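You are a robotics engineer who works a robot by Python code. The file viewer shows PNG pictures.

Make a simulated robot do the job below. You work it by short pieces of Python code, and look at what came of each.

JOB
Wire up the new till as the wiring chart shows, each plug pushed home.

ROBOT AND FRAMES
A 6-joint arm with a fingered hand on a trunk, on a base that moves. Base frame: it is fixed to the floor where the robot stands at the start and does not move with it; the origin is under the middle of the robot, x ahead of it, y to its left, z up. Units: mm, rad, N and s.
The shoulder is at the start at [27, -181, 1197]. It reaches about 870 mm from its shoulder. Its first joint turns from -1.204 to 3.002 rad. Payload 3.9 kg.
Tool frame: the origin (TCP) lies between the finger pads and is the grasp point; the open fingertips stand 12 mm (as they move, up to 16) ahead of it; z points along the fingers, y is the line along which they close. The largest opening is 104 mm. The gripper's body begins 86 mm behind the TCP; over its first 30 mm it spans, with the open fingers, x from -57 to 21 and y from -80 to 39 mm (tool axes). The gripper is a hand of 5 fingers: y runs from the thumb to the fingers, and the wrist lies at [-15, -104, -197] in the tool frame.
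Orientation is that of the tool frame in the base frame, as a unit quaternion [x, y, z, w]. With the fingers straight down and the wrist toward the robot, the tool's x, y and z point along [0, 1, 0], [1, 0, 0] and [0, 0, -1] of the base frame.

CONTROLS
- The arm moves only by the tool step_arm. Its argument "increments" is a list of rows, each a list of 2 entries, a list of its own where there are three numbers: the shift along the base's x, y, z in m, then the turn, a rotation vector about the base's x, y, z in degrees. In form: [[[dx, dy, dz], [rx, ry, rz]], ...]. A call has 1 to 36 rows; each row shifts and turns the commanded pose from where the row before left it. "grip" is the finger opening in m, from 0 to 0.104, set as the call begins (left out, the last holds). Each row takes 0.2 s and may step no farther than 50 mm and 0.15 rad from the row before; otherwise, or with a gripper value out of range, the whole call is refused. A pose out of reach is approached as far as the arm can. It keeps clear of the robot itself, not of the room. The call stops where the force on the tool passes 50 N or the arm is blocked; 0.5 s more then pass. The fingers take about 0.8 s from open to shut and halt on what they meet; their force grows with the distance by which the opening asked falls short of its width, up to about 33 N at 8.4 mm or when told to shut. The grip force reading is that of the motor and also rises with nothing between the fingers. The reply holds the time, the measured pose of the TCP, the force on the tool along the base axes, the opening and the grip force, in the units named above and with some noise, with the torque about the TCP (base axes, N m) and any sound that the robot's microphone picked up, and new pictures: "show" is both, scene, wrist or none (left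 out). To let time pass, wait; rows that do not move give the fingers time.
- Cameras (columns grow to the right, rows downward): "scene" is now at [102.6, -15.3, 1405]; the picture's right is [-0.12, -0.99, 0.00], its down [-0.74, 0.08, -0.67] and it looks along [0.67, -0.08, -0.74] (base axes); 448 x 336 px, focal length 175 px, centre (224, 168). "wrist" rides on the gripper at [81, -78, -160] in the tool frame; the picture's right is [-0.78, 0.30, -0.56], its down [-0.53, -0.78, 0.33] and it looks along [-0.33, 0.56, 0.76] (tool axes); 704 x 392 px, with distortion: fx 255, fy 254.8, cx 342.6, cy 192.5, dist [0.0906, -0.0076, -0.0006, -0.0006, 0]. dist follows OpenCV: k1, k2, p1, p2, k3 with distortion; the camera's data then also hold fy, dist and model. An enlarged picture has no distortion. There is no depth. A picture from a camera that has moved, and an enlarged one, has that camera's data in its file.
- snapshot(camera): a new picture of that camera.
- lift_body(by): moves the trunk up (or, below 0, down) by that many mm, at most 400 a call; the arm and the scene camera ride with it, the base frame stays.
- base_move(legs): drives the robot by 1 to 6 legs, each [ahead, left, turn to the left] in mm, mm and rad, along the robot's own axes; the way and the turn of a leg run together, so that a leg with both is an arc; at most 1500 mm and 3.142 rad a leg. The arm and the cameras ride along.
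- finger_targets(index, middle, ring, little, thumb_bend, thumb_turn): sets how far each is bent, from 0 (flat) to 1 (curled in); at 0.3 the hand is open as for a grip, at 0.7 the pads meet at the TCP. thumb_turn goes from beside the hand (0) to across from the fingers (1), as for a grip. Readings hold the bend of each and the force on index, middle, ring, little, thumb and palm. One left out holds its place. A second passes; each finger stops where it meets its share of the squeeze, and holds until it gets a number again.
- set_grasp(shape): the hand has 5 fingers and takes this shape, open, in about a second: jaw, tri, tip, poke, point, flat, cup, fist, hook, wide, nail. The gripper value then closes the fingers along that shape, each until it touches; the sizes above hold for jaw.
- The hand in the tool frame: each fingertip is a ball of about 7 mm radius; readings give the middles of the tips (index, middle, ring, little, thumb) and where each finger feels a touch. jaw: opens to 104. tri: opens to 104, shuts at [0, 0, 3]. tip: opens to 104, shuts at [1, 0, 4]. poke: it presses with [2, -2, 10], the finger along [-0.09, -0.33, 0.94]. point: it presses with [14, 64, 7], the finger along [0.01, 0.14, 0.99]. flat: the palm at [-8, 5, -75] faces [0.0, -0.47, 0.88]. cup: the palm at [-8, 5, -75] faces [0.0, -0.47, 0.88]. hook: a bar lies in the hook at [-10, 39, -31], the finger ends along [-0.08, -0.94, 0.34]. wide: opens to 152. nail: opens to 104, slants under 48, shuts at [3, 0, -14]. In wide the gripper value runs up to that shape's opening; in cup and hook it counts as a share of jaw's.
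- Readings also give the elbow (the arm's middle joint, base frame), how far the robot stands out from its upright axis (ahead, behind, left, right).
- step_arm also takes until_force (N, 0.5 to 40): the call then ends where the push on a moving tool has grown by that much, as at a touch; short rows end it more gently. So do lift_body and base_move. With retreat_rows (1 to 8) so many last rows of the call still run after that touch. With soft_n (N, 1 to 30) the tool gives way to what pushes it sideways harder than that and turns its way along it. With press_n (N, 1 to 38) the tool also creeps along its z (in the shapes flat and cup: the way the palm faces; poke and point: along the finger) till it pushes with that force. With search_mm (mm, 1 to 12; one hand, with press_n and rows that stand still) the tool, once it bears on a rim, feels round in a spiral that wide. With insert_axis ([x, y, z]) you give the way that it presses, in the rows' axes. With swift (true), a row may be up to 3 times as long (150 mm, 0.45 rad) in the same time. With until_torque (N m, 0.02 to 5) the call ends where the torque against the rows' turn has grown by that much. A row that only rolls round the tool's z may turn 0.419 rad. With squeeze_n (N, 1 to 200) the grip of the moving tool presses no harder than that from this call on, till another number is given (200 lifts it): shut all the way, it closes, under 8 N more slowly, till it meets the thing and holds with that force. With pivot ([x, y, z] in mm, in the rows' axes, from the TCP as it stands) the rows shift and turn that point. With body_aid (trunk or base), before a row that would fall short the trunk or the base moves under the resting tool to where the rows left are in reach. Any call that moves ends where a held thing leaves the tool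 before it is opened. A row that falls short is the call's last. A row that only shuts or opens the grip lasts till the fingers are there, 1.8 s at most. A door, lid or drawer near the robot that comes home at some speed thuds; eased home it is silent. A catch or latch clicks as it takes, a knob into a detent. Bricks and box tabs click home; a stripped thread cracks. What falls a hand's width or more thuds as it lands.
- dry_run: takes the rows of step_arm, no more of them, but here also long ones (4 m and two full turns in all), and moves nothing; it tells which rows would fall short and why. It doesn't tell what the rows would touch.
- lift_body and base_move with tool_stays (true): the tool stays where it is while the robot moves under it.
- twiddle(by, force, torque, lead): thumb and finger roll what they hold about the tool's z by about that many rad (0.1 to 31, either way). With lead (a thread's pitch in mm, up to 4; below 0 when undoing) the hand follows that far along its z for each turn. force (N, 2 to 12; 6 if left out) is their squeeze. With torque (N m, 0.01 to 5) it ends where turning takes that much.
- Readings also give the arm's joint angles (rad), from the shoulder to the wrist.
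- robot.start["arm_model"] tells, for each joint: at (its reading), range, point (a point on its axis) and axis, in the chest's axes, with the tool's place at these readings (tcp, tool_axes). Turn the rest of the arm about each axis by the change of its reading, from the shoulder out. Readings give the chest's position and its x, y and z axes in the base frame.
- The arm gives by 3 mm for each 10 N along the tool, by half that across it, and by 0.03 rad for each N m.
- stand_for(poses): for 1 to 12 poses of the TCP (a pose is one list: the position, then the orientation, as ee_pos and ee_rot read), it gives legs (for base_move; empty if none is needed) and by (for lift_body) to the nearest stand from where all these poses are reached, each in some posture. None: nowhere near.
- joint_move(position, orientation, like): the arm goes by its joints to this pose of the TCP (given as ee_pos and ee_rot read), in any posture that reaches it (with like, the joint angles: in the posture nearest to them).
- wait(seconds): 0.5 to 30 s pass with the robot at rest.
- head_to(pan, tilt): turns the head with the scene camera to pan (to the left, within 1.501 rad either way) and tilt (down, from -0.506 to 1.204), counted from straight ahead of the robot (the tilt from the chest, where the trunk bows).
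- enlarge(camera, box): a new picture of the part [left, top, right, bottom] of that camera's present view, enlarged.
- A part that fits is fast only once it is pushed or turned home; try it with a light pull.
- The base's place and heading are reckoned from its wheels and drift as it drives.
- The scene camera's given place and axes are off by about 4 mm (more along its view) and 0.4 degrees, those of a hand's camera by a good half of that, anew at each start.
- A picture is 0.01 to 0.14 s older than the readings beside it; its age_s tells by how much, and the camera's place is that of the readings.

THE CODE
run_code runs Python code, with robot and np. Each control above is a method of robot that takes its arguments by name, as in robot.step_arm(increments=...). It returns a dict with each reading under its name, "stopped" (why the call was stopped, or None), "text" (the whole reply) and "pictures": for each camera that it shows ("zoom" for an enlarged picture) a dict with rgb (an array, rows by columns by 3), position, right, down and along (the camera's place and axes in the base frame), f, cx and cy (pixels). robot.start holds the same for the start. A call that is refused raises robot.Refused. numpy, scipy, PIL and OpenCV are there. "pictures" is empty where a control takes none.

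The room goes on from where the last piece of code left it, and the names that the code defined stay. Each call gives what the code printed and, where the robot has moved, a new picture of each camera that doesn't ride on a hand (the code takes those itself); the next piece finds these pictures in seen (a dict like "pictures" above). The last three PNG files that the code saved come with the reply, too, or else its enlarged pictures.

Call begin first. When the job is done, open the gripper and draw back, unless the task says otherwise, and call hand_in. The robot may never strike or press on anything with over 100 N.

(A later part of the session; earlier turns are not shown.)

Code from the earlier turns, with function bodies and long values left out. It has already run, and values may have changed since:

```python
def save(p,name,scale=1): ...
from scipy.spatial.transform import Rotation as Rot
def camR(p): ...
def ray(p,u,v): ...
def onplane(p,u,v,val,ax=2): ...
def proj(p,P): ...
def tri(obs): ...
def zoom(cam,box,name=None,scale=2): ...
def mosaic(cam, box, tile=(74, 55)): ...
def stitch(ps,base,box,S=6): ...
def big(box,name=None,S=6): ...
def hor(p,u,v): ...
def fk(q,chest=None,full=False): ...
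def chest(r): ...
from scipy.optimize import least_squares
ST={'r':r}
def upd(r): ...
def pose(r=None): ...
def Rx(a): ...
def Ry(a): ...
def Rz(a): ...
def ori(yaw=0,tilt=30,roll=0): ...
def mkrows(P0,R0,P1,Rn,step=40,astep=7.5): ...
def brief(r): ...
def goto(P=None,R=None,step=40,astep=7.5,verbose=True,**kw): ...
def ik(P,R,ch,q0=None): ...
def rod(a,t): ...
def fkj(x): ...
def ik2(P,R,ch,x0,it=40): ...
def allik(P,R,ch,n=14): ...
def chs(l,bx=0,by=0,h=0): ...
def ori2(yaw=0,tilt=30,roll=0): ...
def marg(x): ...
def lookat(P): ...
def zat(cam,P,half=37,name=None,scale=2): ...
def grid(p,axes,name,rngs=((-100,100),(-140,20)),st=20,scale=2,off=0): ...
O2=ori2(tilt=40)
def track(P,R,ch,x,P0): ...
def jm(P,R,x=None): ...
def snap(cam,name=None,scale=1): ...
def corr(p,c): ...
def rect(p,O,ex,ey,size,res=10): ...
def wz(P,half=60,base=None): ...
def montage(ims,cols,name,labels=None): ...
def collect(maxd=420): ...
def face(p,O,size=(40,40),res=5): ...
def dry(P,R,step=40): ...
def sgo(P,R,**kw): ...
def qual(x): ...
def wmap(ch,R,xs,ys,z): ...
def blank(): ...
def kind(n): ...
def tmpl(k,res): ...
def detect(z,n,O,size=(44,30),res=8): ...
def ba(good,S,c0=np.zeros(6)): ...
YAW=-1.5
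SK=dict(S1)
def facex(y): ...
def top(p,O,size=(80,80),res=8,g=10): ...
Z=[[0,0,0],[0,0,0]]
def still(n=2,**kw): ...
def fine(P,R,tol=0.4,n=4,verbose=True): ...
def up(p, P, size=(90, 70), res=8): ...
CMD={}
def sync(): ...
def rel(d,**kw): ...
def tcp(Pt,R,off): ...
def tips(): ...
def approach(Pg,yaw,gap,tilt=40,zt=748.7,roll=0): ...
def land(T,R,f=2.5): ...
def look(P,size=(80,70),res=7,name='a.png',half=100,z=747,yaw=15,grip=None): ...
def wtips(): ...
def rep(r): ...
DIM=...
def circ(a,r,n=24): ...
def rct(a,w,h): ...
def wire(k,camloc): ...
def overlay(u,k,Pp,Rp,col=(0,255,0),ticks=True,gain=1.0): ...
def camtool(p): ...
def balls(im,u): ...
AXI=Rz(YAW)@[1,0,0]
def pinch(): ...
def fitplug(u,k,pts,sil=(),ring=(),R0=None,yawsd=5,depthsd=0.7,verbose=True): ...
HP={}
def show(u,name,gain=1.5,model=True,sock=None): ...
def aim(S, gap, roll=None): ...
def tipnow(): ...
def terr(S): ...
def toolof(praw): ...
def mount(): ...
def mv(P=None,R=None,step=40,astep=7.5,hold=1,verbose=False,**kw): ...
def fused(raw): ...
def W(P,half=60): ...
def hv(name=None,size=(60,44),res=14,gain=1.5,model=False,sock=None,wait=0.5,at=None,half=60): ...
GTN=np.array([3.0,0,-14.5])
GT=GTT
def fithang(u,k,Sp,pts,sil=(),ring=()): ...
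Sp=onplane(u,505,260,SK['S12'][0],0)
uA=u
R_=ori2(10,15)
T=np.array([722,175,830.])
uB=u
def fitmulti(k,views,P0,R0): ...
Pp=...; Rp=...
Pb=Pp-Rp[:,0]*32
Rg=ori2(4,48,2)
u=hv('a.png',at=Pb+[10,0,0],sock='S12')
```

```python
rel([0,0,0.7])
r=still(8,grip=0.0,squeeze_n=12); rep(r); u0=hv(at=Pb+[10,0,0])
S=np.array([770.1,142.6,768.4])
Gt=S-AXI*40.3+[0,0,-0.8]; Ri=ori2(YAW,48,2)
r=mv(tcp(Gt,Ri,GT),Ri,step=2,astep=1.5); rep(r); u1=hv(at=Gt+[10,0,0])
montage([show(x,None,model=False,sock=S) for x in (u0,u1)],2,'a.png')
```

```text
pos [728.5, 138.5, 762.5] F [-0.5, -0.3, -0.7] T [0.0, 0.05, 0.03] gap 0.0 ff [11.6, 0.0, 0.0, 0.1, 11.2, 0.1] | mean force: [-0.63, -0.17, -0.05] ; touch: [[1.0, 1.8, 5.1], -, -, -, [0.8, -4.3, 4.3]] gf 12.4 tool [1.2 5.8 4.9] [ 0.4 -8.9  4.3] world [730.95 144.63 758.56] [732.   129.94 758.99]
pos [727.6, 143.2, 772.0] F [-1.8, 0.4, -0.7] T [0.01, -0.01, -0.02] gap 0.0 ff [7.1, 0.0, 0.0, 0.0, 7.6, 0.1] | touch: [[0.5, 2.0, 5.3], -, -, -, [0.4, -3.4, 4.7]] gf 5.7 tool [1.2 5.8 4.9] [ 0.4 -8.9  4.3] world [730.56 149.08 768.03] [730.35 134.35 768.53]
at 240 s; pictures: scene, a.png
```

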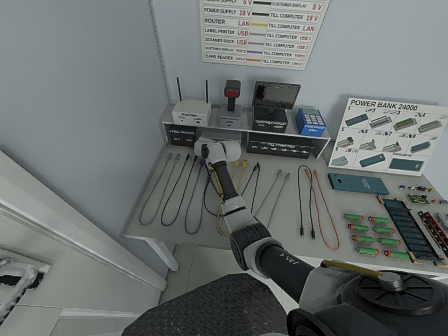

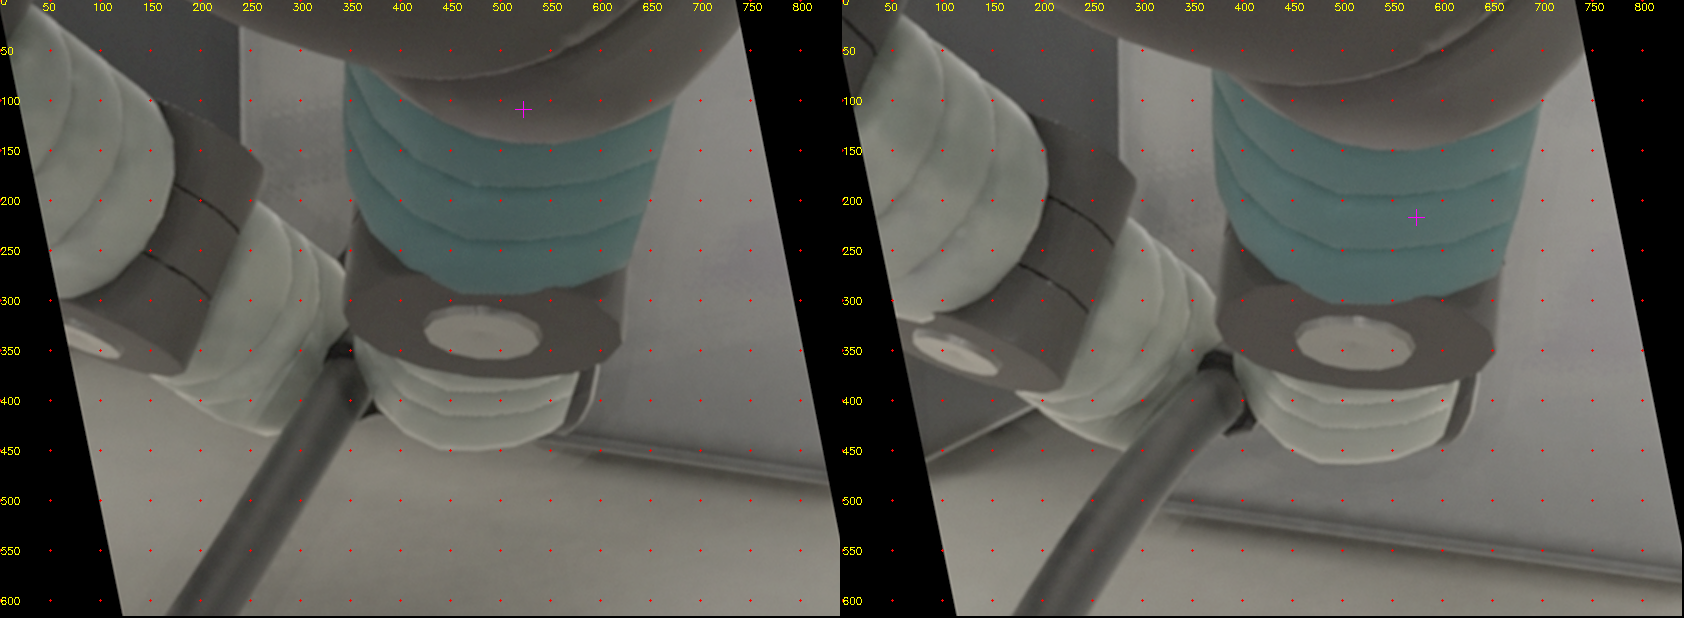

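```python
def extra(r):
    known=('time_s','ee_pos','ee_rot','wrist_force','wrist_torque','finger_gap','gripper_force','shape','bend','finger forces','fingertips','joint angles','elbow','trunk travel','robot x','stands out','chest','head pan','mean force','joints allow','touch')
    return [l for l in r['text'].split('\n') if not l.startswith(known)]
def push(n,d=1.0,fmax=14,side=None,v=True):
    log=[]
    for i in range(n):
        dd=AXI*d+(0 if side is None else np.array(side)); r=upd(robot.step_arm(increments=[[list(map(float,dd/1000)),[0,0,0]],Z,Z,Z])); CMD['P']=CMD['P']+dd
        F=np.array(r.get('mean force',r['wrist_force'])); ex=extra(r); log.append((F,ex))
        if v: print(i+1,r['ee_pos'],F,'ff',r['finger forces'][:5],'mid',(wtips()[0]+wtips()[1])/2,r['finger_gap'],ex or '')
        if r['stopped']: sync(); break
        if -F[0]>fmax or np.hypot(F[1],F[2])>7 or any('sound' in e or 'click' in e for e in ex): break
    return log
rel([0,1.3,0.3])
push(12,fmax=10)
u=hv('a.png',at=Gt+[15,0,0],sock=S)
```

```text
1 [728.0, 145.4, 771.0] [-0.25 -0.29 -0.5 ] ff [6.3, 0.0, 0.1, 0.0, 6.7] mid [730.8  143.58 766.91] 0.0 
2 [729.4, 146.1, 772.2] [-2.38 -0.14 -0.37] ff [0.1, 0.1, 0.0, 0.0, 0.0] mid [731.55 145.42 768.9 ] 0.0 
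3 [729.7, 144.6, 770.4] [-0.75 -0.28  0.27] ff [0.0, 0.0, 0.0, 0.1, 0.0] mid [731.24 144.52 767.4 ] 0.0 
4 [731.5, 144.8, 769.4] [-0.55 -0.23  0.62] ff [0.0, 0.0, 0.0, 0.1, 0.1] mid [733.56 144.56 767.87] 0.0 
5 [732.4, 146.1, 771.3] [-0.12  0.32  0.69] ff [0.0, 0.1, 0.1, 0.0, 0.0] mid [734.77 144.69 768.69] 0.0 
6 [732.0, 145.8, 771.8] [-0.6   0.5   0.92] ff [0.1, 0.0, 0.0, 0.1, 0.0] mid [734.24 143.84 769.41] 0.0 
7 [733.3, 145.3, 771.8] [-0.93  0.18  0.98] ff [0.1, 0.0, 0.0, 0.0, 0.1] mid [735.09 143.75 769.36] 0.0 
8 [736.6, 146.8, 770.4] [-0.77 -0.15  0.98] ff [0.1, 0.1, 0.0, 0.0, 0.0] mid [739.79 144.17 767.79] 0.0 
9 [736.5, 145.8, 772.0] [-0.54 -0.25  1.02] ff [0.0, 0.1, 0.1, 0.0, 0.0] mid [739.39 144.59 769.07] 0.0 
10 [736.4, 144.2, 771.3] [-1.3  -0.56  0.95] ff [0.0, 0.0, 0.0, 0.1, 0.0] mid [739.29 142.99 768.37] 0.0 
11 [737.6, 144.8, 771.9] [-1.19  0.12  1.38] ff [0.0, 0.0, 0.1, 0.1, 0.0] mid [740.49 143.59 768.97] 0.0 
12 [738.5, 145.6, 772.2] [-1.09 -0.17  0.87] ff [0.0, 0.0, 0.1, 0.0, 0.0] mid [741.39 144.39 769.27] 0.0
at 254 s; pictures: scene, a.png
```

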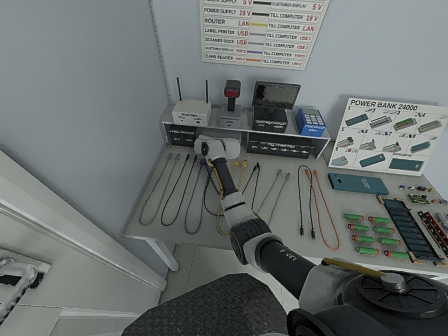

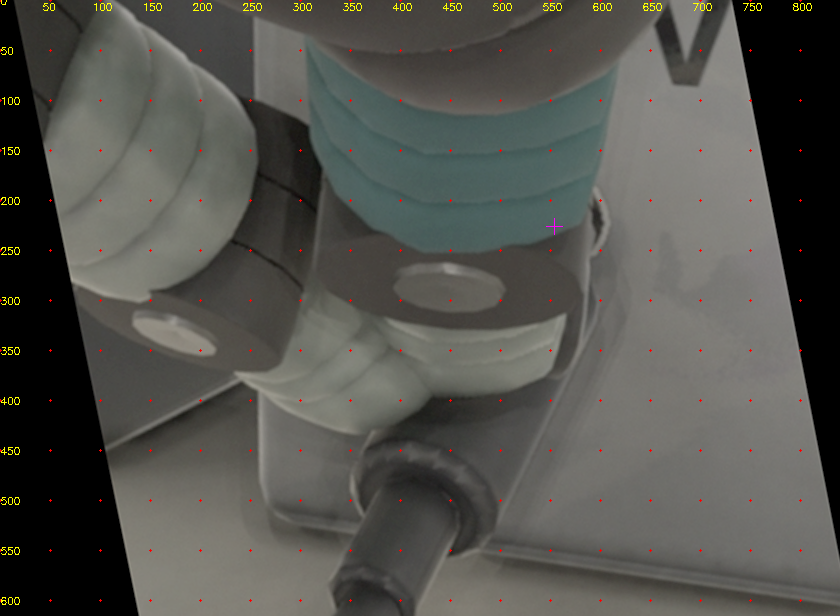

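```python
mv(CMD['P']+[-15,0,25],grip=0.024,step=8)
r=upd(robot.set_grasp(shape='nail')); GT=GTN
Rg=ori2(6,50,-3)
mv(tcp([735,139,790],Rg,GT),Rg,grip=0.024,step=10)
u=hv('a.png',at=S-AXI*24+[0,0,-3],sock=S,size=(60,50),res=13)
```

```text
at 259 s; pictures: scene, a.png
```

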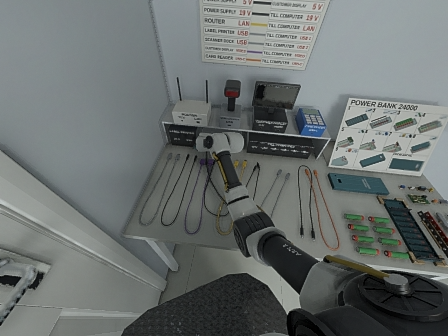

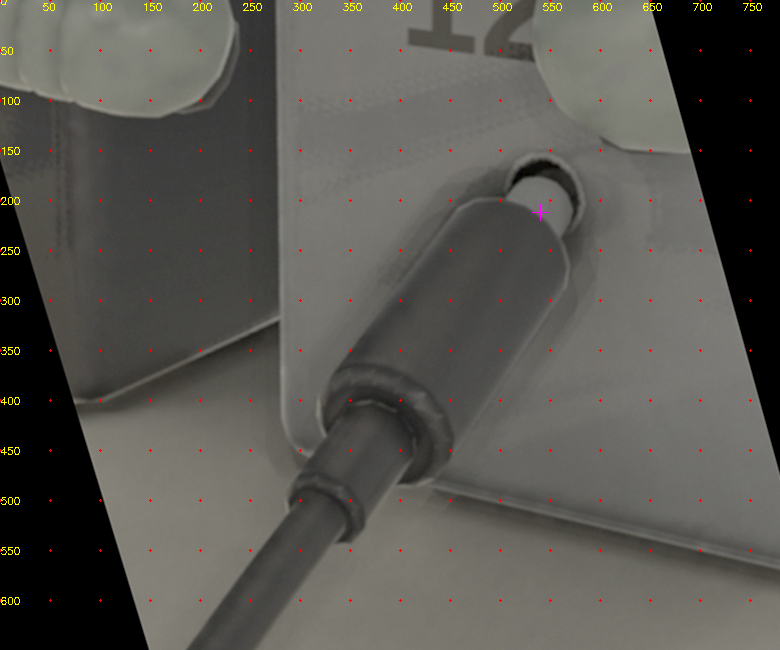

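```python
Sp=onplane(u,545,195,769.6,0); print(Sp)
Pp,Rp=fithang(u,'dc',Sp,[(-26,0,0,386,425),(-36,0,0,327,507)],sil=[(400,295),(515,365)],ring=[(0,5.4,485,198),(0,5.4,566,262)])
Pb=Pp-Rp[:,0]*20; print(Pb)
yw=Rot.from_matrix(Rp).as_euler('ZYX',degrees=True)[0]
Rg=ori2(yw,50,-3)
mv(tcp(Pb+[0,0,0.3],Rg,GT),Rg,step=6,grip=0.016); rep(ST['r'])
u=hv(at=Pb+[4,0,0]); save(dict(rgb=balls(overlay(u,'dc',Pp,Rp,gain=1.5),u)),'a.png')
```

```text
[769.6  141.97 770.17]
front [761.07 140.88 767.33] ypr [ 7.16 13.69 -1.04] out by 9.0 res [-0.4  1.2  0.7 -0.2 -1.8 -0.2 -0.1 -1.4]
[741.79 138.46 762.59]
pos [752.9, 140.9, 755.0] F [0.1, 0.5, 0.0] T [-0.02, 0.02, -0.01] gap 15.2 ff [0.1, 0.0, 0.1, 0.1, 0.1, 0.1] | joints allow a turn about the tool's z of: [0.873, -1.571] gf 0.0 tool [  3.   14.9 -14.1] [  2.  -16.6 -14.6] world [738.38 154.46 760.92] [742.56 123.36 763.84]
at 261 s; pictures: scene, a.png
```

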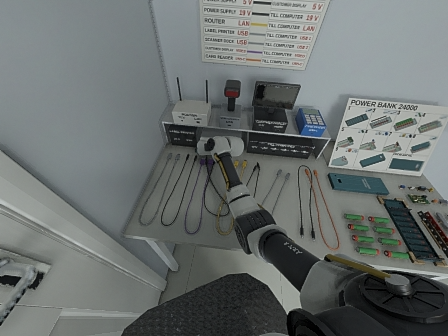

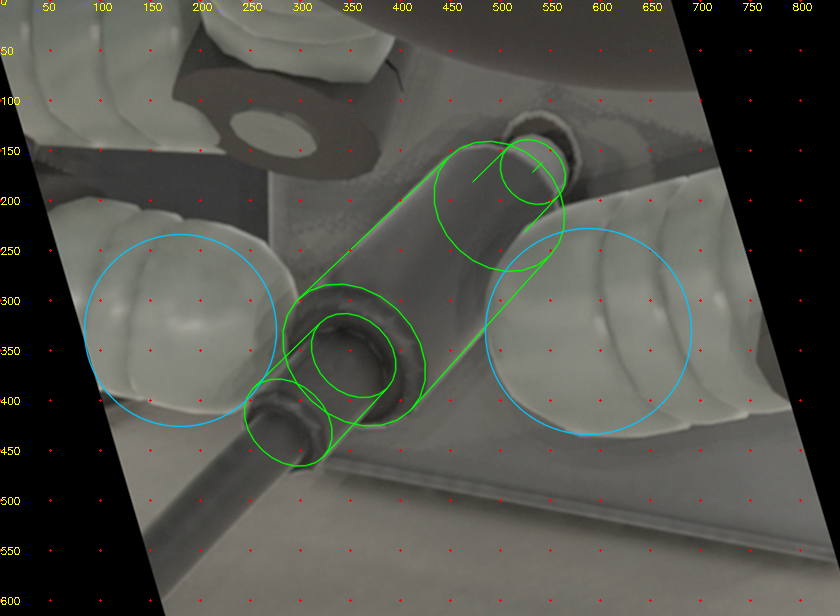

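```python
r=still(7,grip=0.0,squeeze_n=10); rep(r); u0=hv()
HP.update(k='dc',P=CMD['R'].T@(Pp-CMD['P']),R=CMD['R'].T@Rp)
def turn_about(Pv,Rn,shift=(0,0,0),astep=2,**kw):
    # rotate the commanded pose about the world point Pv
    P0,R0=CMD['P'],CMD['R']; rv=Rot.from_matrix(Rn@R0.T).as_rotvec(); n=max(1,int(np.ceil(np.degrees(np.linalg.norm(rv))/astep))); rows=[]; last=P0
    for i in range(1,n+1):
        Pn=Pv+Rot.from_rotvec(rv*i/n).as_matrix()@(P0-Pv)+np.array(shift)*i/n; rows.append([list(map(float,(Pn-last)/1000)),list(map(float,np.degrees(rv)/n))]); last=Pn
    r=upd(robot.step_arm(increments=rows+[Z,Z],**kw))
    if r['stopped'] or 'out of reach' in r['text']: sync(); print(brief(r))
    else: CMD['P'],CMD['R']=last,Rn
    return r
def align(a): 
    v=np.cross(a,AXI); return Rot.from_rotvec(v/max(np.linalg.norm(v),1e-9)*np.arcsin(np.linalg.norm(v))).as_matrix()
r=turn_about(Sp,Rx(6)@align(Rp[:,0])@CMD['R'],shift=AXI*0.7); rep(r); u1=hv()
montage([show(x,None,model=True,sock=Sp) for x in (u0,u1)],2,'a.png')
```

```text
pos [754.4, 139.9, 755.3] F [0.2, -0.2, -0.3] T [-0.02, -0.01, -0.02] gap 7.3 ff [7.3, 0.1, 0.1, 0.0, 7.3, 0.0] | mean force: [-0.09, 0.09, 0.01] ; touch: [[2.4, 4.5, -14.3], -, -, -, [2.7, -5.9, -15.5]] gf 10.3 tool [  4.   10.2 -13.4] [  2.8 -11.1 -16.5] world [740.36 148.7  760.3 ] [741.46 127.58 764.47]
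pos [752.7, 142.9, 759.6] F [-0.8, -0.9, -0.2] T [0.01, 0.01, 0.03] gap 6.1 ff [8.1, 0.0, 0.0, 0.0, 8.4, 0.0] | mean force: [-0.69, -0.37, -0.32] ; touch: [[3.9, 3.9, -14.0], -, -, -, [2.5, -6.2, -15.5]] gf 9.9 tool [  5.3   9.  -13.6] [  3.3 -11.7 -15.7] world [740.45 151.43 768.04] [740.61 130.57 769.4 ]
at 266 s; pictures: scene, a.png
```

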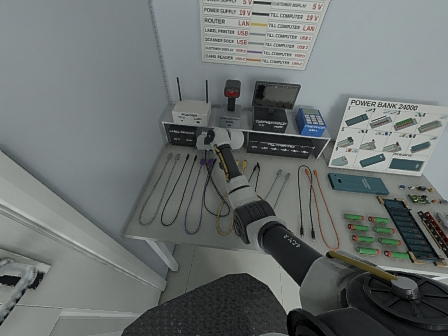

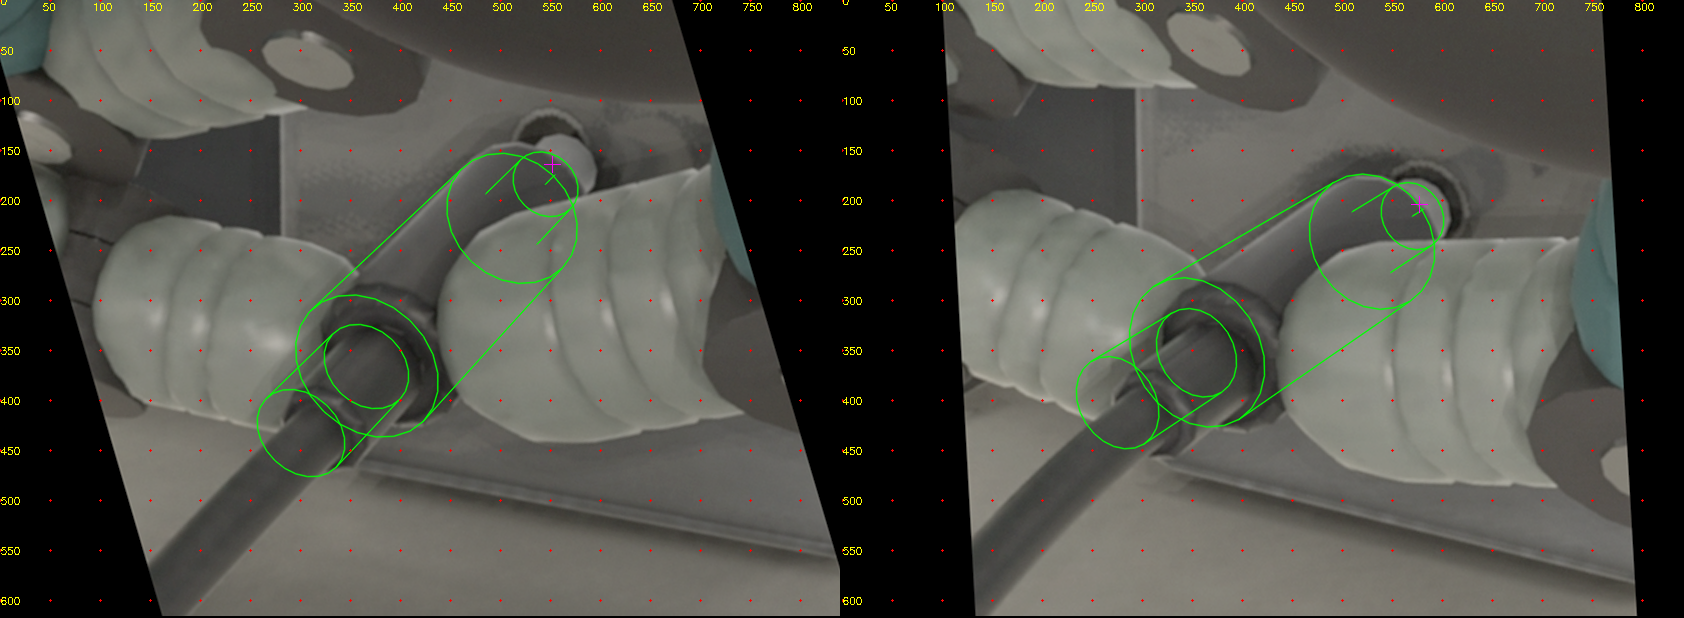

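```python
rel([0,1.2,0])
push(8,d=0.8,fmax=7)
u=hv('a.png',sock=Sp); rep(ST['r'])
```

```text
1 [752.5, 145.3, 758.9] [-1.32  0.37 -0.04] ff [9.4, 0.0, 0.0, 0.0, 8.5] mid [740.63 143.15 768.79] 6.1 
2 [753.0, 144.6, 759.4] [-2.35  1.06 -0.58] ff [9.4, 0.0, 0.0, 0.1, 8.6] mid [741.13 142.45 769.29] 6.1 
3 [754.1, 145.2, 759.4] [-3.13  0.32 -0.4 ] ff [9.4, 0.1, 0.0, 0.0, 8.7] mid [742.23 143.05 769.29] 6.2 
4 [754.1, 145.1, 759.4] [-3.47  0.28 -0.21] ff [9.5, 0.1, 0.0, 0.1, 8.8] mid [742.23 142.95 769.29] 6.2 
5 [753.1, 144.6, 758.0] [-4.7   0.57 -1.07] ff [9.6, 0.0, 0.0, 0.0, 9.2] mid [741.2  142.84 767.02] 6.2 
6 [753.1, 144.6, 758.0] [-5.06  0.52 -0.37] ff [9.6, 0.0, 0.0, 0.1, 9.1] mid [741.2  142.84 767.02] 6.2 
7 [755.6, 146.2, 758.2] [-5.15  0.2  -0.96] ff [9.5, 0.0, 0.0, 0.1, 9.3] mid [743.7  144.44 767.22] 6.2 
8 [756.9, 144.7, 759.1] [-6.15  0.33 -0.48] ff [9.7, 0.1, 0.0, 0.0, 9.5] mid [745.   142.94 768.12] 6.2 
pos [756.9, 144.7, 759.1] F [-6.5, 1.3, -1.3] T [-0.03, -0.03, -0.02] gap 6.2 ff [9.8, 0.1, 0.1, 0.0, 9.5, 0.0] | mean force: [-6.5, -0.21, -0.7] ; touch: [[2.8, 4.6, -12.5], -, -, -, [4.3, -5.5, -14.2]] gf 10.0 tool [  3.8   9.1 -13.4] [  4.5 -11.5 -15.4] world [745.96 153.25 768.27] [744.05 132.63 767.98]
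at 275 s; pictures: scene, a.png
```

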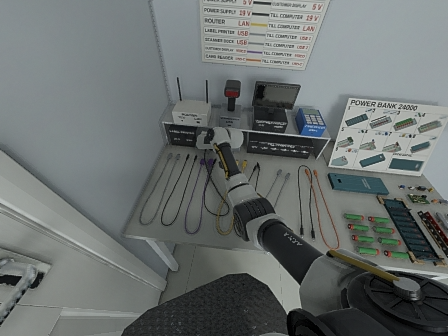

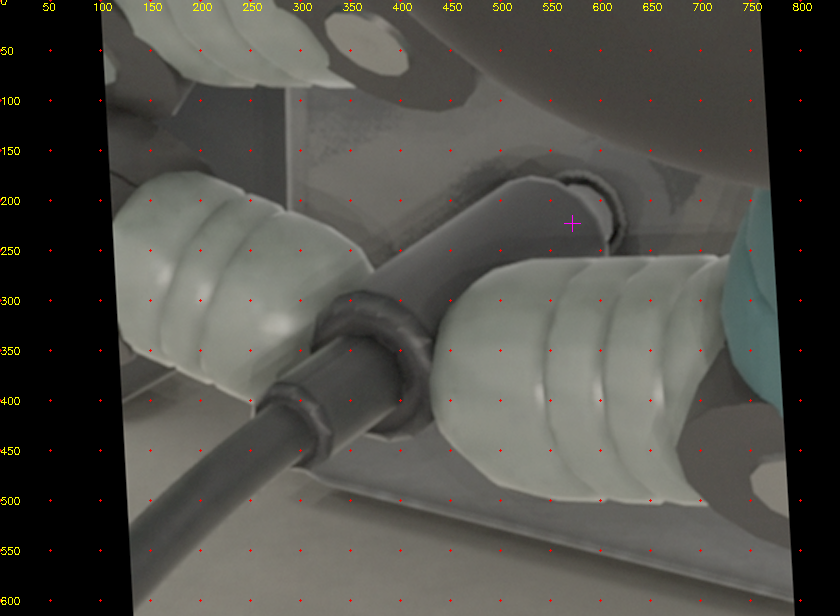

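```python
push(9,d=0.8,fmax=11)
u=hv('a.png',sock=Sp); rep(ST['r'])
```

```text
1 [756.9, 145.5, 758.3] [-7.71  0.37 -0.85] ff [10.4, 0.0, 0.0, 0.0, 10.0] mid [745.03 143.74 767.35] 6.5 
2 [757.2, 145.3, 758.5] [-8.55  0.37 -1.01] ff [10.9, 0.0, 0.1, 0.1, 10.0] mid [745.34 143.51 767.57] 6.6 
3 [756.6, 146.1, 758.2] [-9.6   0.4  -0.57] ff [11.0, 0.0, 0.1, 0.0, 10.5] mid [745.19 144.69 767.37] 6.5 
4 [757.5, 145.1, 759.6] [-9.97  0.66 -0.85] ff [11.0, 0.1, 0.0, 0.0, 10.6] mid [746.09 143.69 768.77] 6.6 
5 [757.6, 145.0, 759.6] [-10.16   0.76  -0.96] ff [11.0, 0.0, 0.1, 0.0, 10.5] mid [746.19 143.59 768.77] 6.6 
6 [761.8, 145.0, 759.9] [-6.5   0.43 -0.22] ff [9.3, 0.0, 0.7, 0.0, 8.5] mid [750.34 143.67 769.35] 6.4 
7 [761.9, 145.1, 759.7] [-6.48  0.37 -0.12] ff [8.8, 0.1, 0.6, 0.1, 8.8] mid [750.44 143.77 769.15] 6.4 
8 [762.0, 144.3, 758.8] [-8.94 -0.08 -0.22] ff [9.1, 0.0, 0.3, 0.2, 9.2] mid [750.5  142.94 768.2 ] 6.4 
9 [762.0, 144.3, 758.8] [-8.72  0.12  0.43] ff [9.0, 0.1, 4.1, 0.1, 9.3] mid [750.5  142.94 768.2 ] 6.4 
pos [762.1, 144.3, 758.8] F [-8.9, 0.0, -0.1] T [0.02, -0.16, 0.02] gap 6.4 ff [9.0, 0.0, 4.1, 0.1, 9.3, 0.0] | mean force: [-9.28, -0.16, 0.47] ; touch: [[3.0, 5.7, -13.3], -, [-33.3, 5.0, -42.5], -, [3.4, -5.6, -15.2]] gf 9.5 tool [  3.8   9.1 -13.4] [  3.4 -10.6 -15.5] world [751.13 152.83 767.94] [750.08 133.05 768.45]
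at 283 s; pictures: scene, a.png
```

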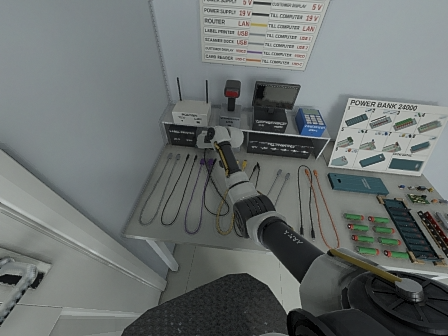

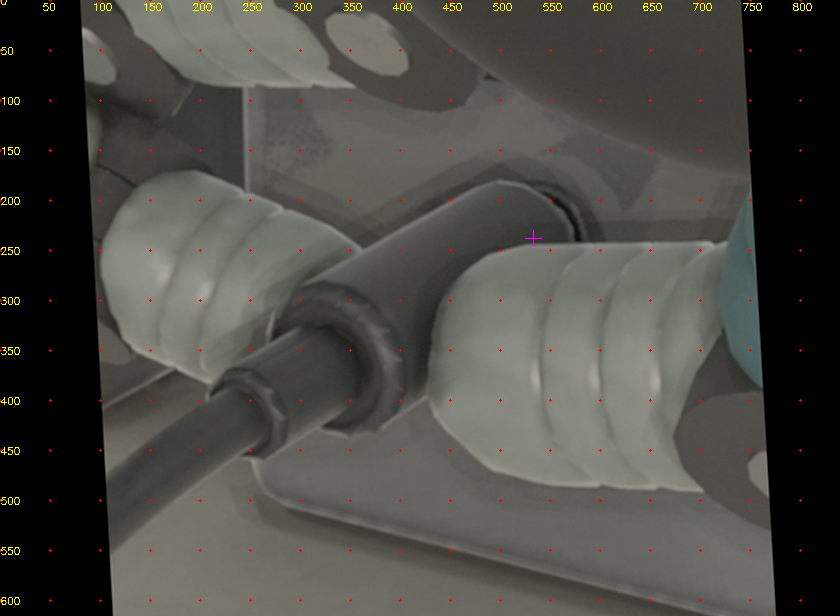

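```python
rel(-AXI*4.5,step=1.5); rep(ST['r'])
r=still(5,grip=0.02); rep(r)
rel([-10,0,8],step=5); rel([-10,0,25],step=10)
R_=ori2(10,15); T=np.array([722,175,830.]); mv(T,R_,step=15,astep=5)
u=hv('a.png',at=S-AXI*17,sock=Sp,size=(60,50),res=13)
```

```text
pos [761.5, 144.3, 759.2] F [-2.9, -0.9, -0.4] T [0.03, -0.04, 0.0] gap 6.5 ff [8.3, 0.0, 0.1, 0.0, 8.9, 0.1] | touch: [[2.8, 4.3, -13.7], -, -, -, [3.5, -5.4, -15.1]] gf 9.7 tool [  3.8   9.1 -13.4] [  3.4 -10.6 -15.5] world [750.59 152.88 768.38] [749.44 133.1  768.86]
pos [760.7, 145.9, 758.6] F [-4.9, 0.2, -0.3] T [0.01, -0.21, 0.13] gap 20.0 ff [0.0, 0.1, 5.0, 0.1, 0.0, 0.1] | mean force: [-3.69, -1.01, -0.29] ; touch: [-, -, [-35.6, 27.3, -30.0], -, -] gf 0.0 tool [  3.   16.5 -13.9] [  1.8 -17.4 -14.9] world [750.07 161.71 769.16] [750.33 127.79 768.21]
at 291 s; pictures: scene, a.png
```

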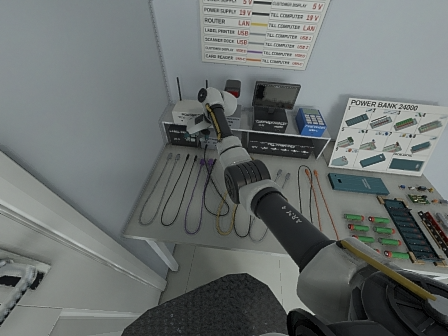

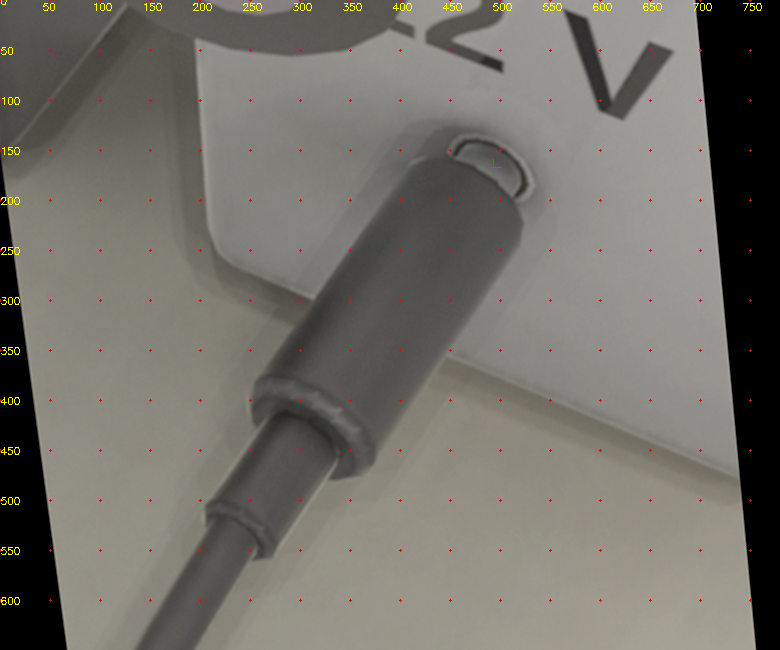

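```python
Sp=onplane(u,492,170,769.6,0); print(Sp)
Pp,Rp=fithang(u,'dc',Sp,[(-26,0,0,313,427),(-36,0,0,241,530)],sil=[(340,258),(450,345)],ring=[(0,5.4,440,156),(0,5.4,510,195)])
Pb=Pp-Rp[:,0]*34; print(Pb)
Rg=ori2(YAW,45,3)
mv(tcp(Pb+[-3,0,35],Rg,GT),Rg,step=20,grip=0.018); mv(tcp(Pb,Rg,GT),Rg,step=7); rep(ST['r'])
u0=hv(); 
r=still(7,grip=0.0,squeeze_n=6); rep(r); u1=hv()
montage([balls(overlay(u0,'dc',Pp,Rp,gain=1.5),u0),overlay(u1,None,Pp,Rp,gain=1.5)],2,'a.png')
```

```text
[769.6  142.11 769.75]
front [764.45 142.46 770.35] ypr [-0.28 -5.4   0.06] out by 5.2 res [-1.5  1.2  0.5 -1.1  0.2 -0.9 -0.5 -0.2]
[730.6  142.63 773.55]
pos [741.8, 141.3, 764.4] F [0.4, -0.6, 0.0] T [0.06, -0.02, -0.02] gap 19.0 ff [0.0, 0.0, 0.1, 0.1, 0.0, 0.0] | joints allow a turn about the tool's z of: [0.698, -1.571] gf 0.2 tool [  3.5  16.6 -13. ] [  1.8 -17.4 -14.9] world [730.64 157.83 772.07] [729.51 123.76 772.73]
pos [742.4, 141.8, 765.4] F [-0.4, 1.3, 0.9] T [0.0, -0.02, -0.03] gap 1.2 ff [3.4, 0.0, 0.0, 0.1, 1.6, 0.0] | mean force: [0.18, 0.87, 0.29] ; touch: [[3.2, 1.7, -6.0], -, -, -, [5.7, -4.7, -8.6]] gf 4.1 tool [  4.1   5.6 -12.5] [  3.2  -9.9 -16.1] world [730.84 147.4  771.67] [728.5  131.82 774.04]
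at 297 s; pictures: scene, a.png
```

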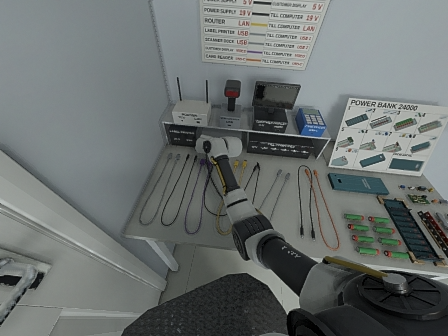

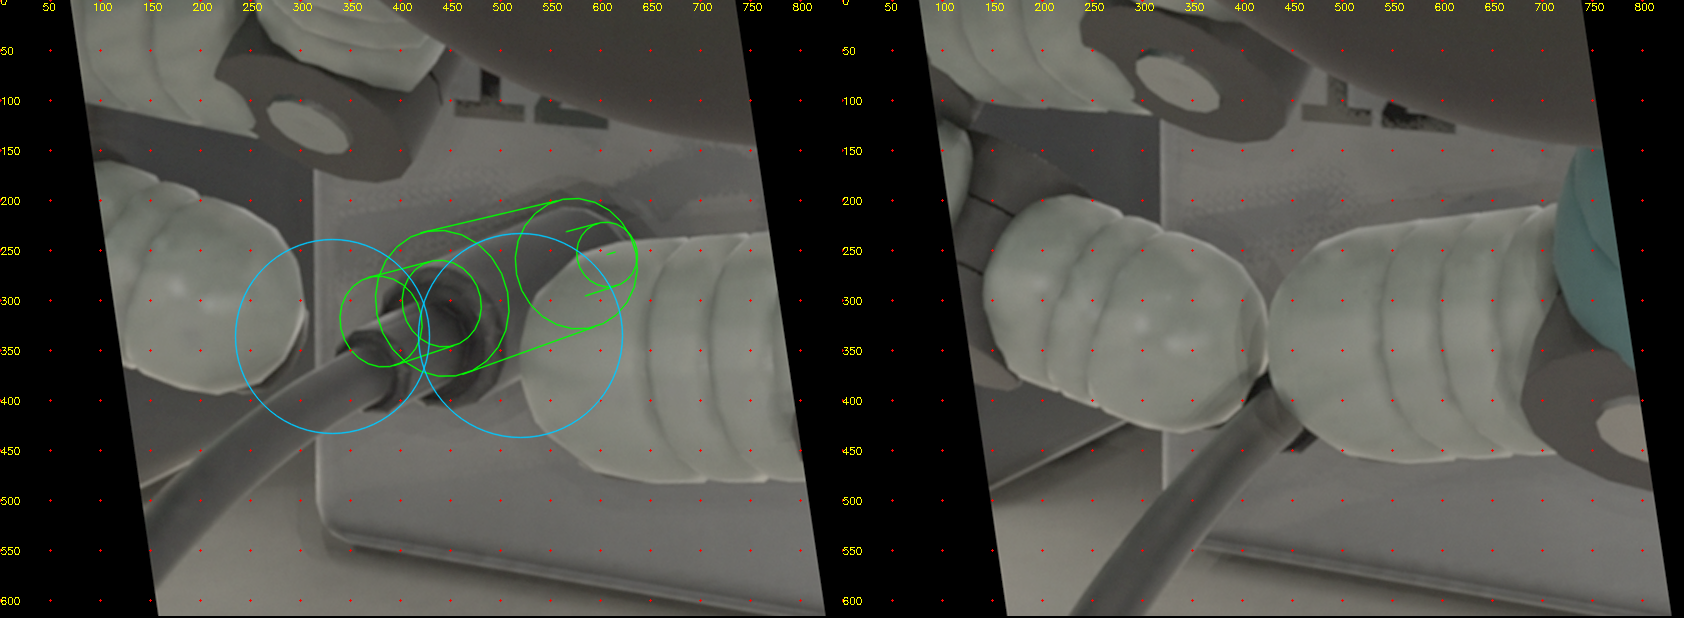

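```python
r=still(5,grip=0.016); rel([-1.0,0,-3.7],step=2); rep(ST['r'])
u=hv(); save(dict(rgb=balls(overlay(u,None,Pp,Rp,gain=1.5),u)),'a.png')
```

```text
pos [741.4, 142.5, 763.6] F [0.3, 0.3, 0.8] T [-0.04, 0.02, -0.02] gap 16.2 ff [0.1, 0.0, 0.0, 0.0, 0.0, 0.1] | joints allow a turn about the tool's z of: [0.698, -1.571] gf 0.1 tool [  3.8  16.1 -13.1] [  3.2 -15.8 -15.2] world [729.89 158.54 771.05] [728.   126.62 771.3 ]
at 301 s; pictures: scene, a.png
```

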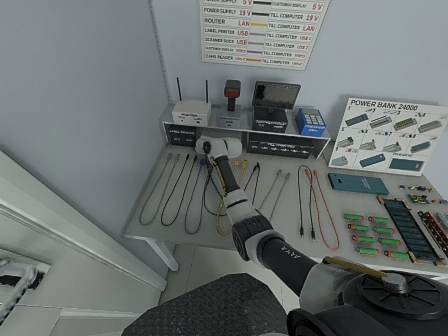

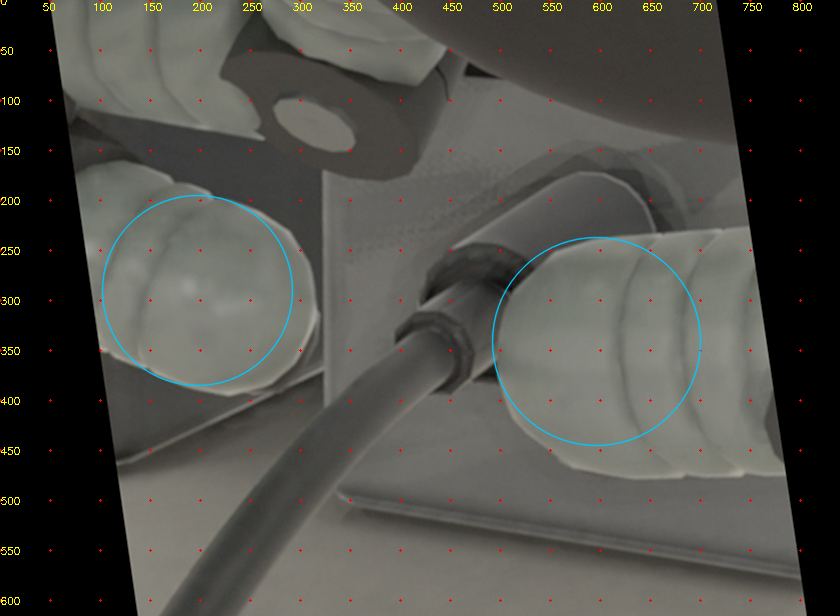

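```python
rel([0,0,-1.3])
r=still(7,grip=0.0,squeeze_n=6); rep(r); rel([0,1.0,0.3]); u0=hv()
push(16,d=1.0,fmax=12)
u1=hv(); rep(ST['r'])
montage([overlay(x,None,Pp,Rp,gain=1.5) for x in (u0,u1)],2,'a.png')
```

```text
pos [741.5, 142.5, 761.3] F [-2.1, 0.9, -0.6] T [-0.01, -0.01, 0.03] gap 1.6 ff [6.0, 0.0, 0.1, 0.0, 4.0, 0.0] | mean force: [-0.66, 0.57, 0.09] ; touch: [[1.4, 1.0, -10.2], -, -, -, [0.7, -5.4, -13.0]] gf 5.0 tool [  3.8   6.8 -13.2] [  2.4 -10.4 -14.9] world [729.68 149.26 768.34] [729.02 131.98 769.63]
1 [741.4, 144.0, 760.9] [-3.95  0.35  0.35] ff [5.9, 0.0, 0.1, 0.1, 5.1] mid [728.86 141.84 769.25] 1.8 
2 [741.6, 145.2, 760.5] [-5.11 -0.07 -0.07] ff [6.9, 0.0, 0.0, 0.1, 6.1] mid [728.5  142.17 768.55] 2.1 
3 [741.8, 145.2, 761.0] [-5.77  0.27  0.13] ff [7.5, 0.0, 0.0, 0.1, 6.1] mid [728.7  142.17 769.05] 2.0 
4 [742.6, 142.9, 759.4] [-7.5   0.27  0.17] ff [7.9, 0.1, 0.0, 0.0, 7.1] mid [729.5  139.87 767.45] 2.5 
5 [744.4, 145.9, 760.5] [-8.97  0.26  0.13] ff [8.8, 0.0, 0.0, 0.1, 7.3] mid [731.32 142.87 768.59] 2.8 
6 [744.2, 144.4, 760.3] [-9.51  0.65 -0.07] ff [8.8, 0.0, 0.0, 0.0, 7.3] mid [731.12 141.37 768.39] 2.9 
7 [744.2, 144.3, 760.3] [-9.41  0.57  0.2 ] ff [8.6, 0.0, 0.1, 0.0, 7.3] mid [731.12 141.27 768.39] 2.9 
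8 [744.1, 144.6, 761.2] [-10.07   0.2    0.03] ff [8.5, 0.1, 0.0, 0.1, 8.0] mid [731.02 141.57 769.29] 3.1 
9 [744.4, 144.3, 761.1] [-11.01   0.38  -0.28] ff [9.3, 0.0, 0.0, 0.1, 8.6] mid [731.32 141.27 769.19] 3.1 
10 [748.8, 143.4, 760.5] [-8.64  0.67 -0.08] ff [8.9, 0.0, 0.0, 0.1, 7.6] mid [735.72 140.37 768.59] 3.1 
11 [748.9, 145.8, 759.5] [-9.59  0.25  0.09] ff [8.2, 0.0, 0.0, 0.0, 7.5] mid [735.82 142.77 767.59] 3.1 ['heard: snap']
12 [750.2, 144.4, 759.7] [-9.58  0.72  0.15] ff [8.7, 0.0, 0.1, 0.0, 7.6] mid [737.12 141.37 767.79] 3.2 
13 [750.4, 144.8, 759.6] [-10.98   0.48   0.17] ff [9.0, 0.0, 0.1, 0.0, 8.4] mid [737.34 141.74 767.71] 3.2 
14 [749.7, 145.5, 759.2] [-13.18   0.3   -0.16] ff [10.5, 0.1, 0.0, 0.0, 9.5] mid [736.38 143.25 767.07] 3.5 
pos [749.7, 145.5, 759.2] F [-12.0, 0.5, -0.1] T [-0.05, -0.11, -0.03] gap 3.5 ff [10.6, 0.0, 0.1, 0.1, 9.5, 0.1] | mean force: [-12.89, 0.41, 0.15] ; touch: [[2.6, 1.2, -12.7], -, -, -, [2.0, -5.1, -13.7]] gf 6.0 tool [  4.7   5.4 -14.2] [  3.   -9.7 -15.8] world [736.51 150.85 766.3 ] [736.24 135.65 767.83]
at 318 s; pictures: scene, a.png
```

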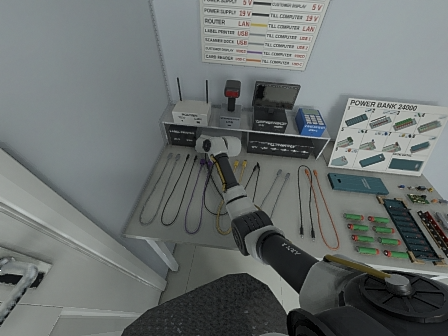

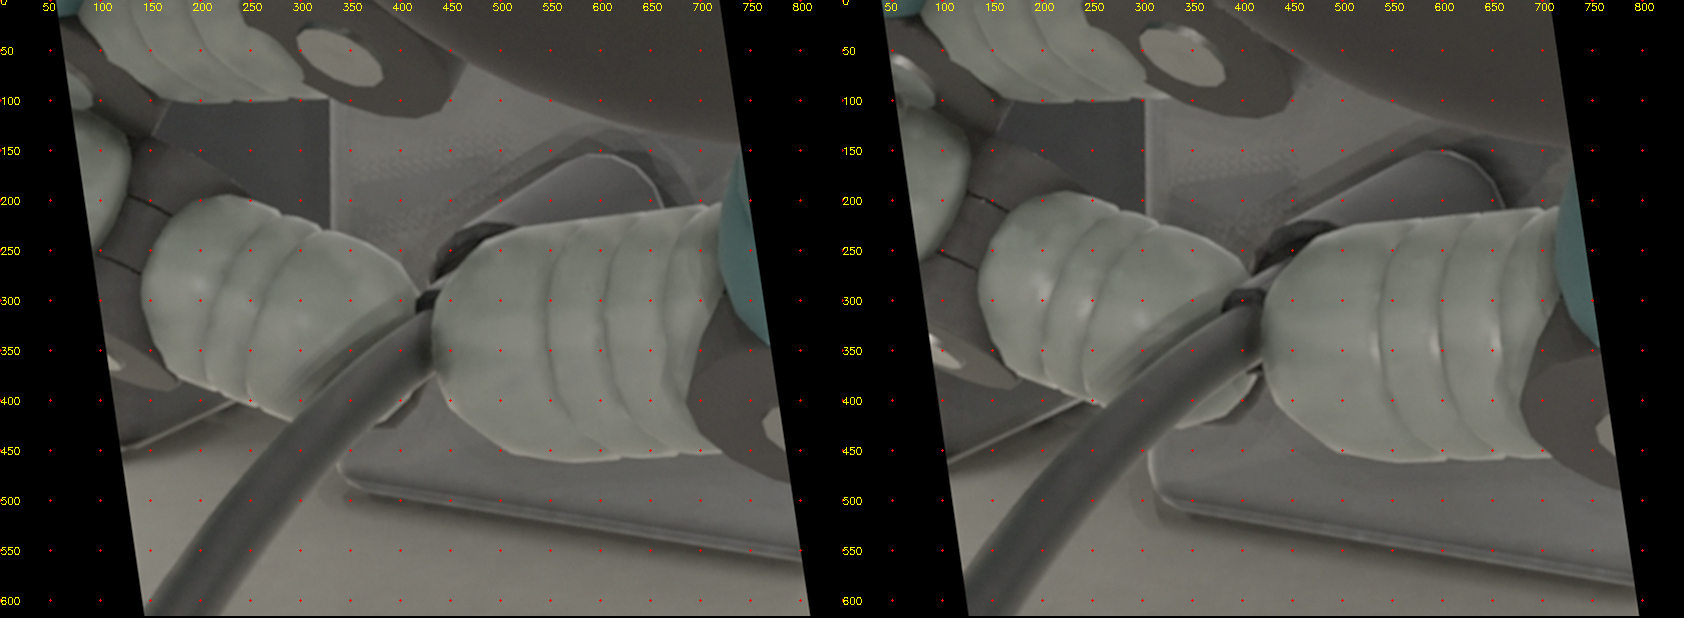

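```python
push(3,d=1.0,fmax=16)
def release(back=6,gap=0.02):
    rel(-AXI*back,step=2); r=still(5,grip=gap); rel([-4,0,6],step=4); rel([-10,0,25],step=12)
def topcheck(n,name='a.png',dy=33):
    Sx=SK[n]; R_=ori2(10,15); T=np.array([Sx[0]-48,Sx[1]+dy,Sx[2]+60]); t=dry(T,R_)
    if 'short' in t: print(t); return
    mv(T,R_,step=20,astep=6); return hv(name,at=Sx-AXI*17,sock=n,size=(60,50),res=10)
release()
SK['S12']=np.array([769.6,142.2,769.8])
u=topcheck('S12')
```

```text
1 [750.0, 146.0, 759.0] [-15.09   0.77  -0.1 ] ff [12.0, 0.1, 0.1, 0.1, 10.8] mid [736.15 143.69 767.61] 3.5 
2 [750.1, 146.0, 759.0] [-15.34   0.86   0.05] ff [12.1, 0.0, 0.0, 0.1, 10.8] mid [736.43 143.92 767.94] 3.8 
3 [751.6, 145.8, 759.0] [-17.19   0.82   0.21] ff [13.4, 0.1, 0.1, 0.0, 12.2] mid [737.93 143.72 767.94] 3.7
at 329 s; pictures: scene, a.png
```

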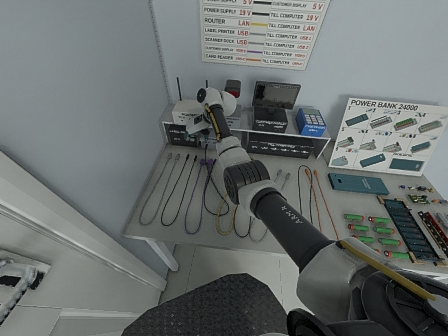

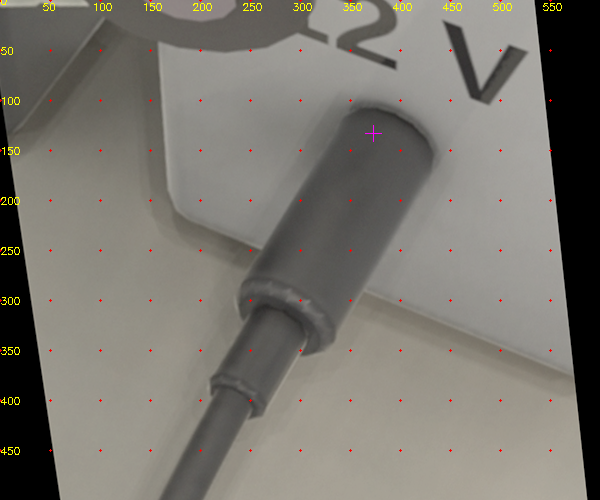

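```python
def overview(name='a.png',S=5,park=True,box=None):
    if park:
        if CMD['P'][2]<830: mv([min(CMD['P'][0],715),CMD['P'][1],840],step=20)
        T=np.array([715,-270,860.]); t=dry(T,O2)
        if 'short' in t: print(t)
        else: mv(T,O2)
    s=snap('scene'); c=proj(s,[[770,370,960],[770,-400,960],[320,370,742],[320,-400,742]])
    box=box or [max(0,int(c[:,0].min())),max(0,int(c[:,1].min())),min(447,int(c[:,0].max())),min(335,int(c[:,1].max()))]
    return big(box,name,S)
def mosaic(cam,box,tile=(74,55)):
    l,t,rr,b=box; ps=[]
    for y in range(t,b,tile[1]-4):
        for x in range(l,rr,tile[0]-4):
            x=min(x,448-tile[0]); y=min(y,336-tile[1]); ps.append(zoom(cam,[x,y,x+tile[0],y+tile[1]]))
    return ps
OV=overview(S=6)
```

```text
at 333 s; pictures: scene, a.png
```

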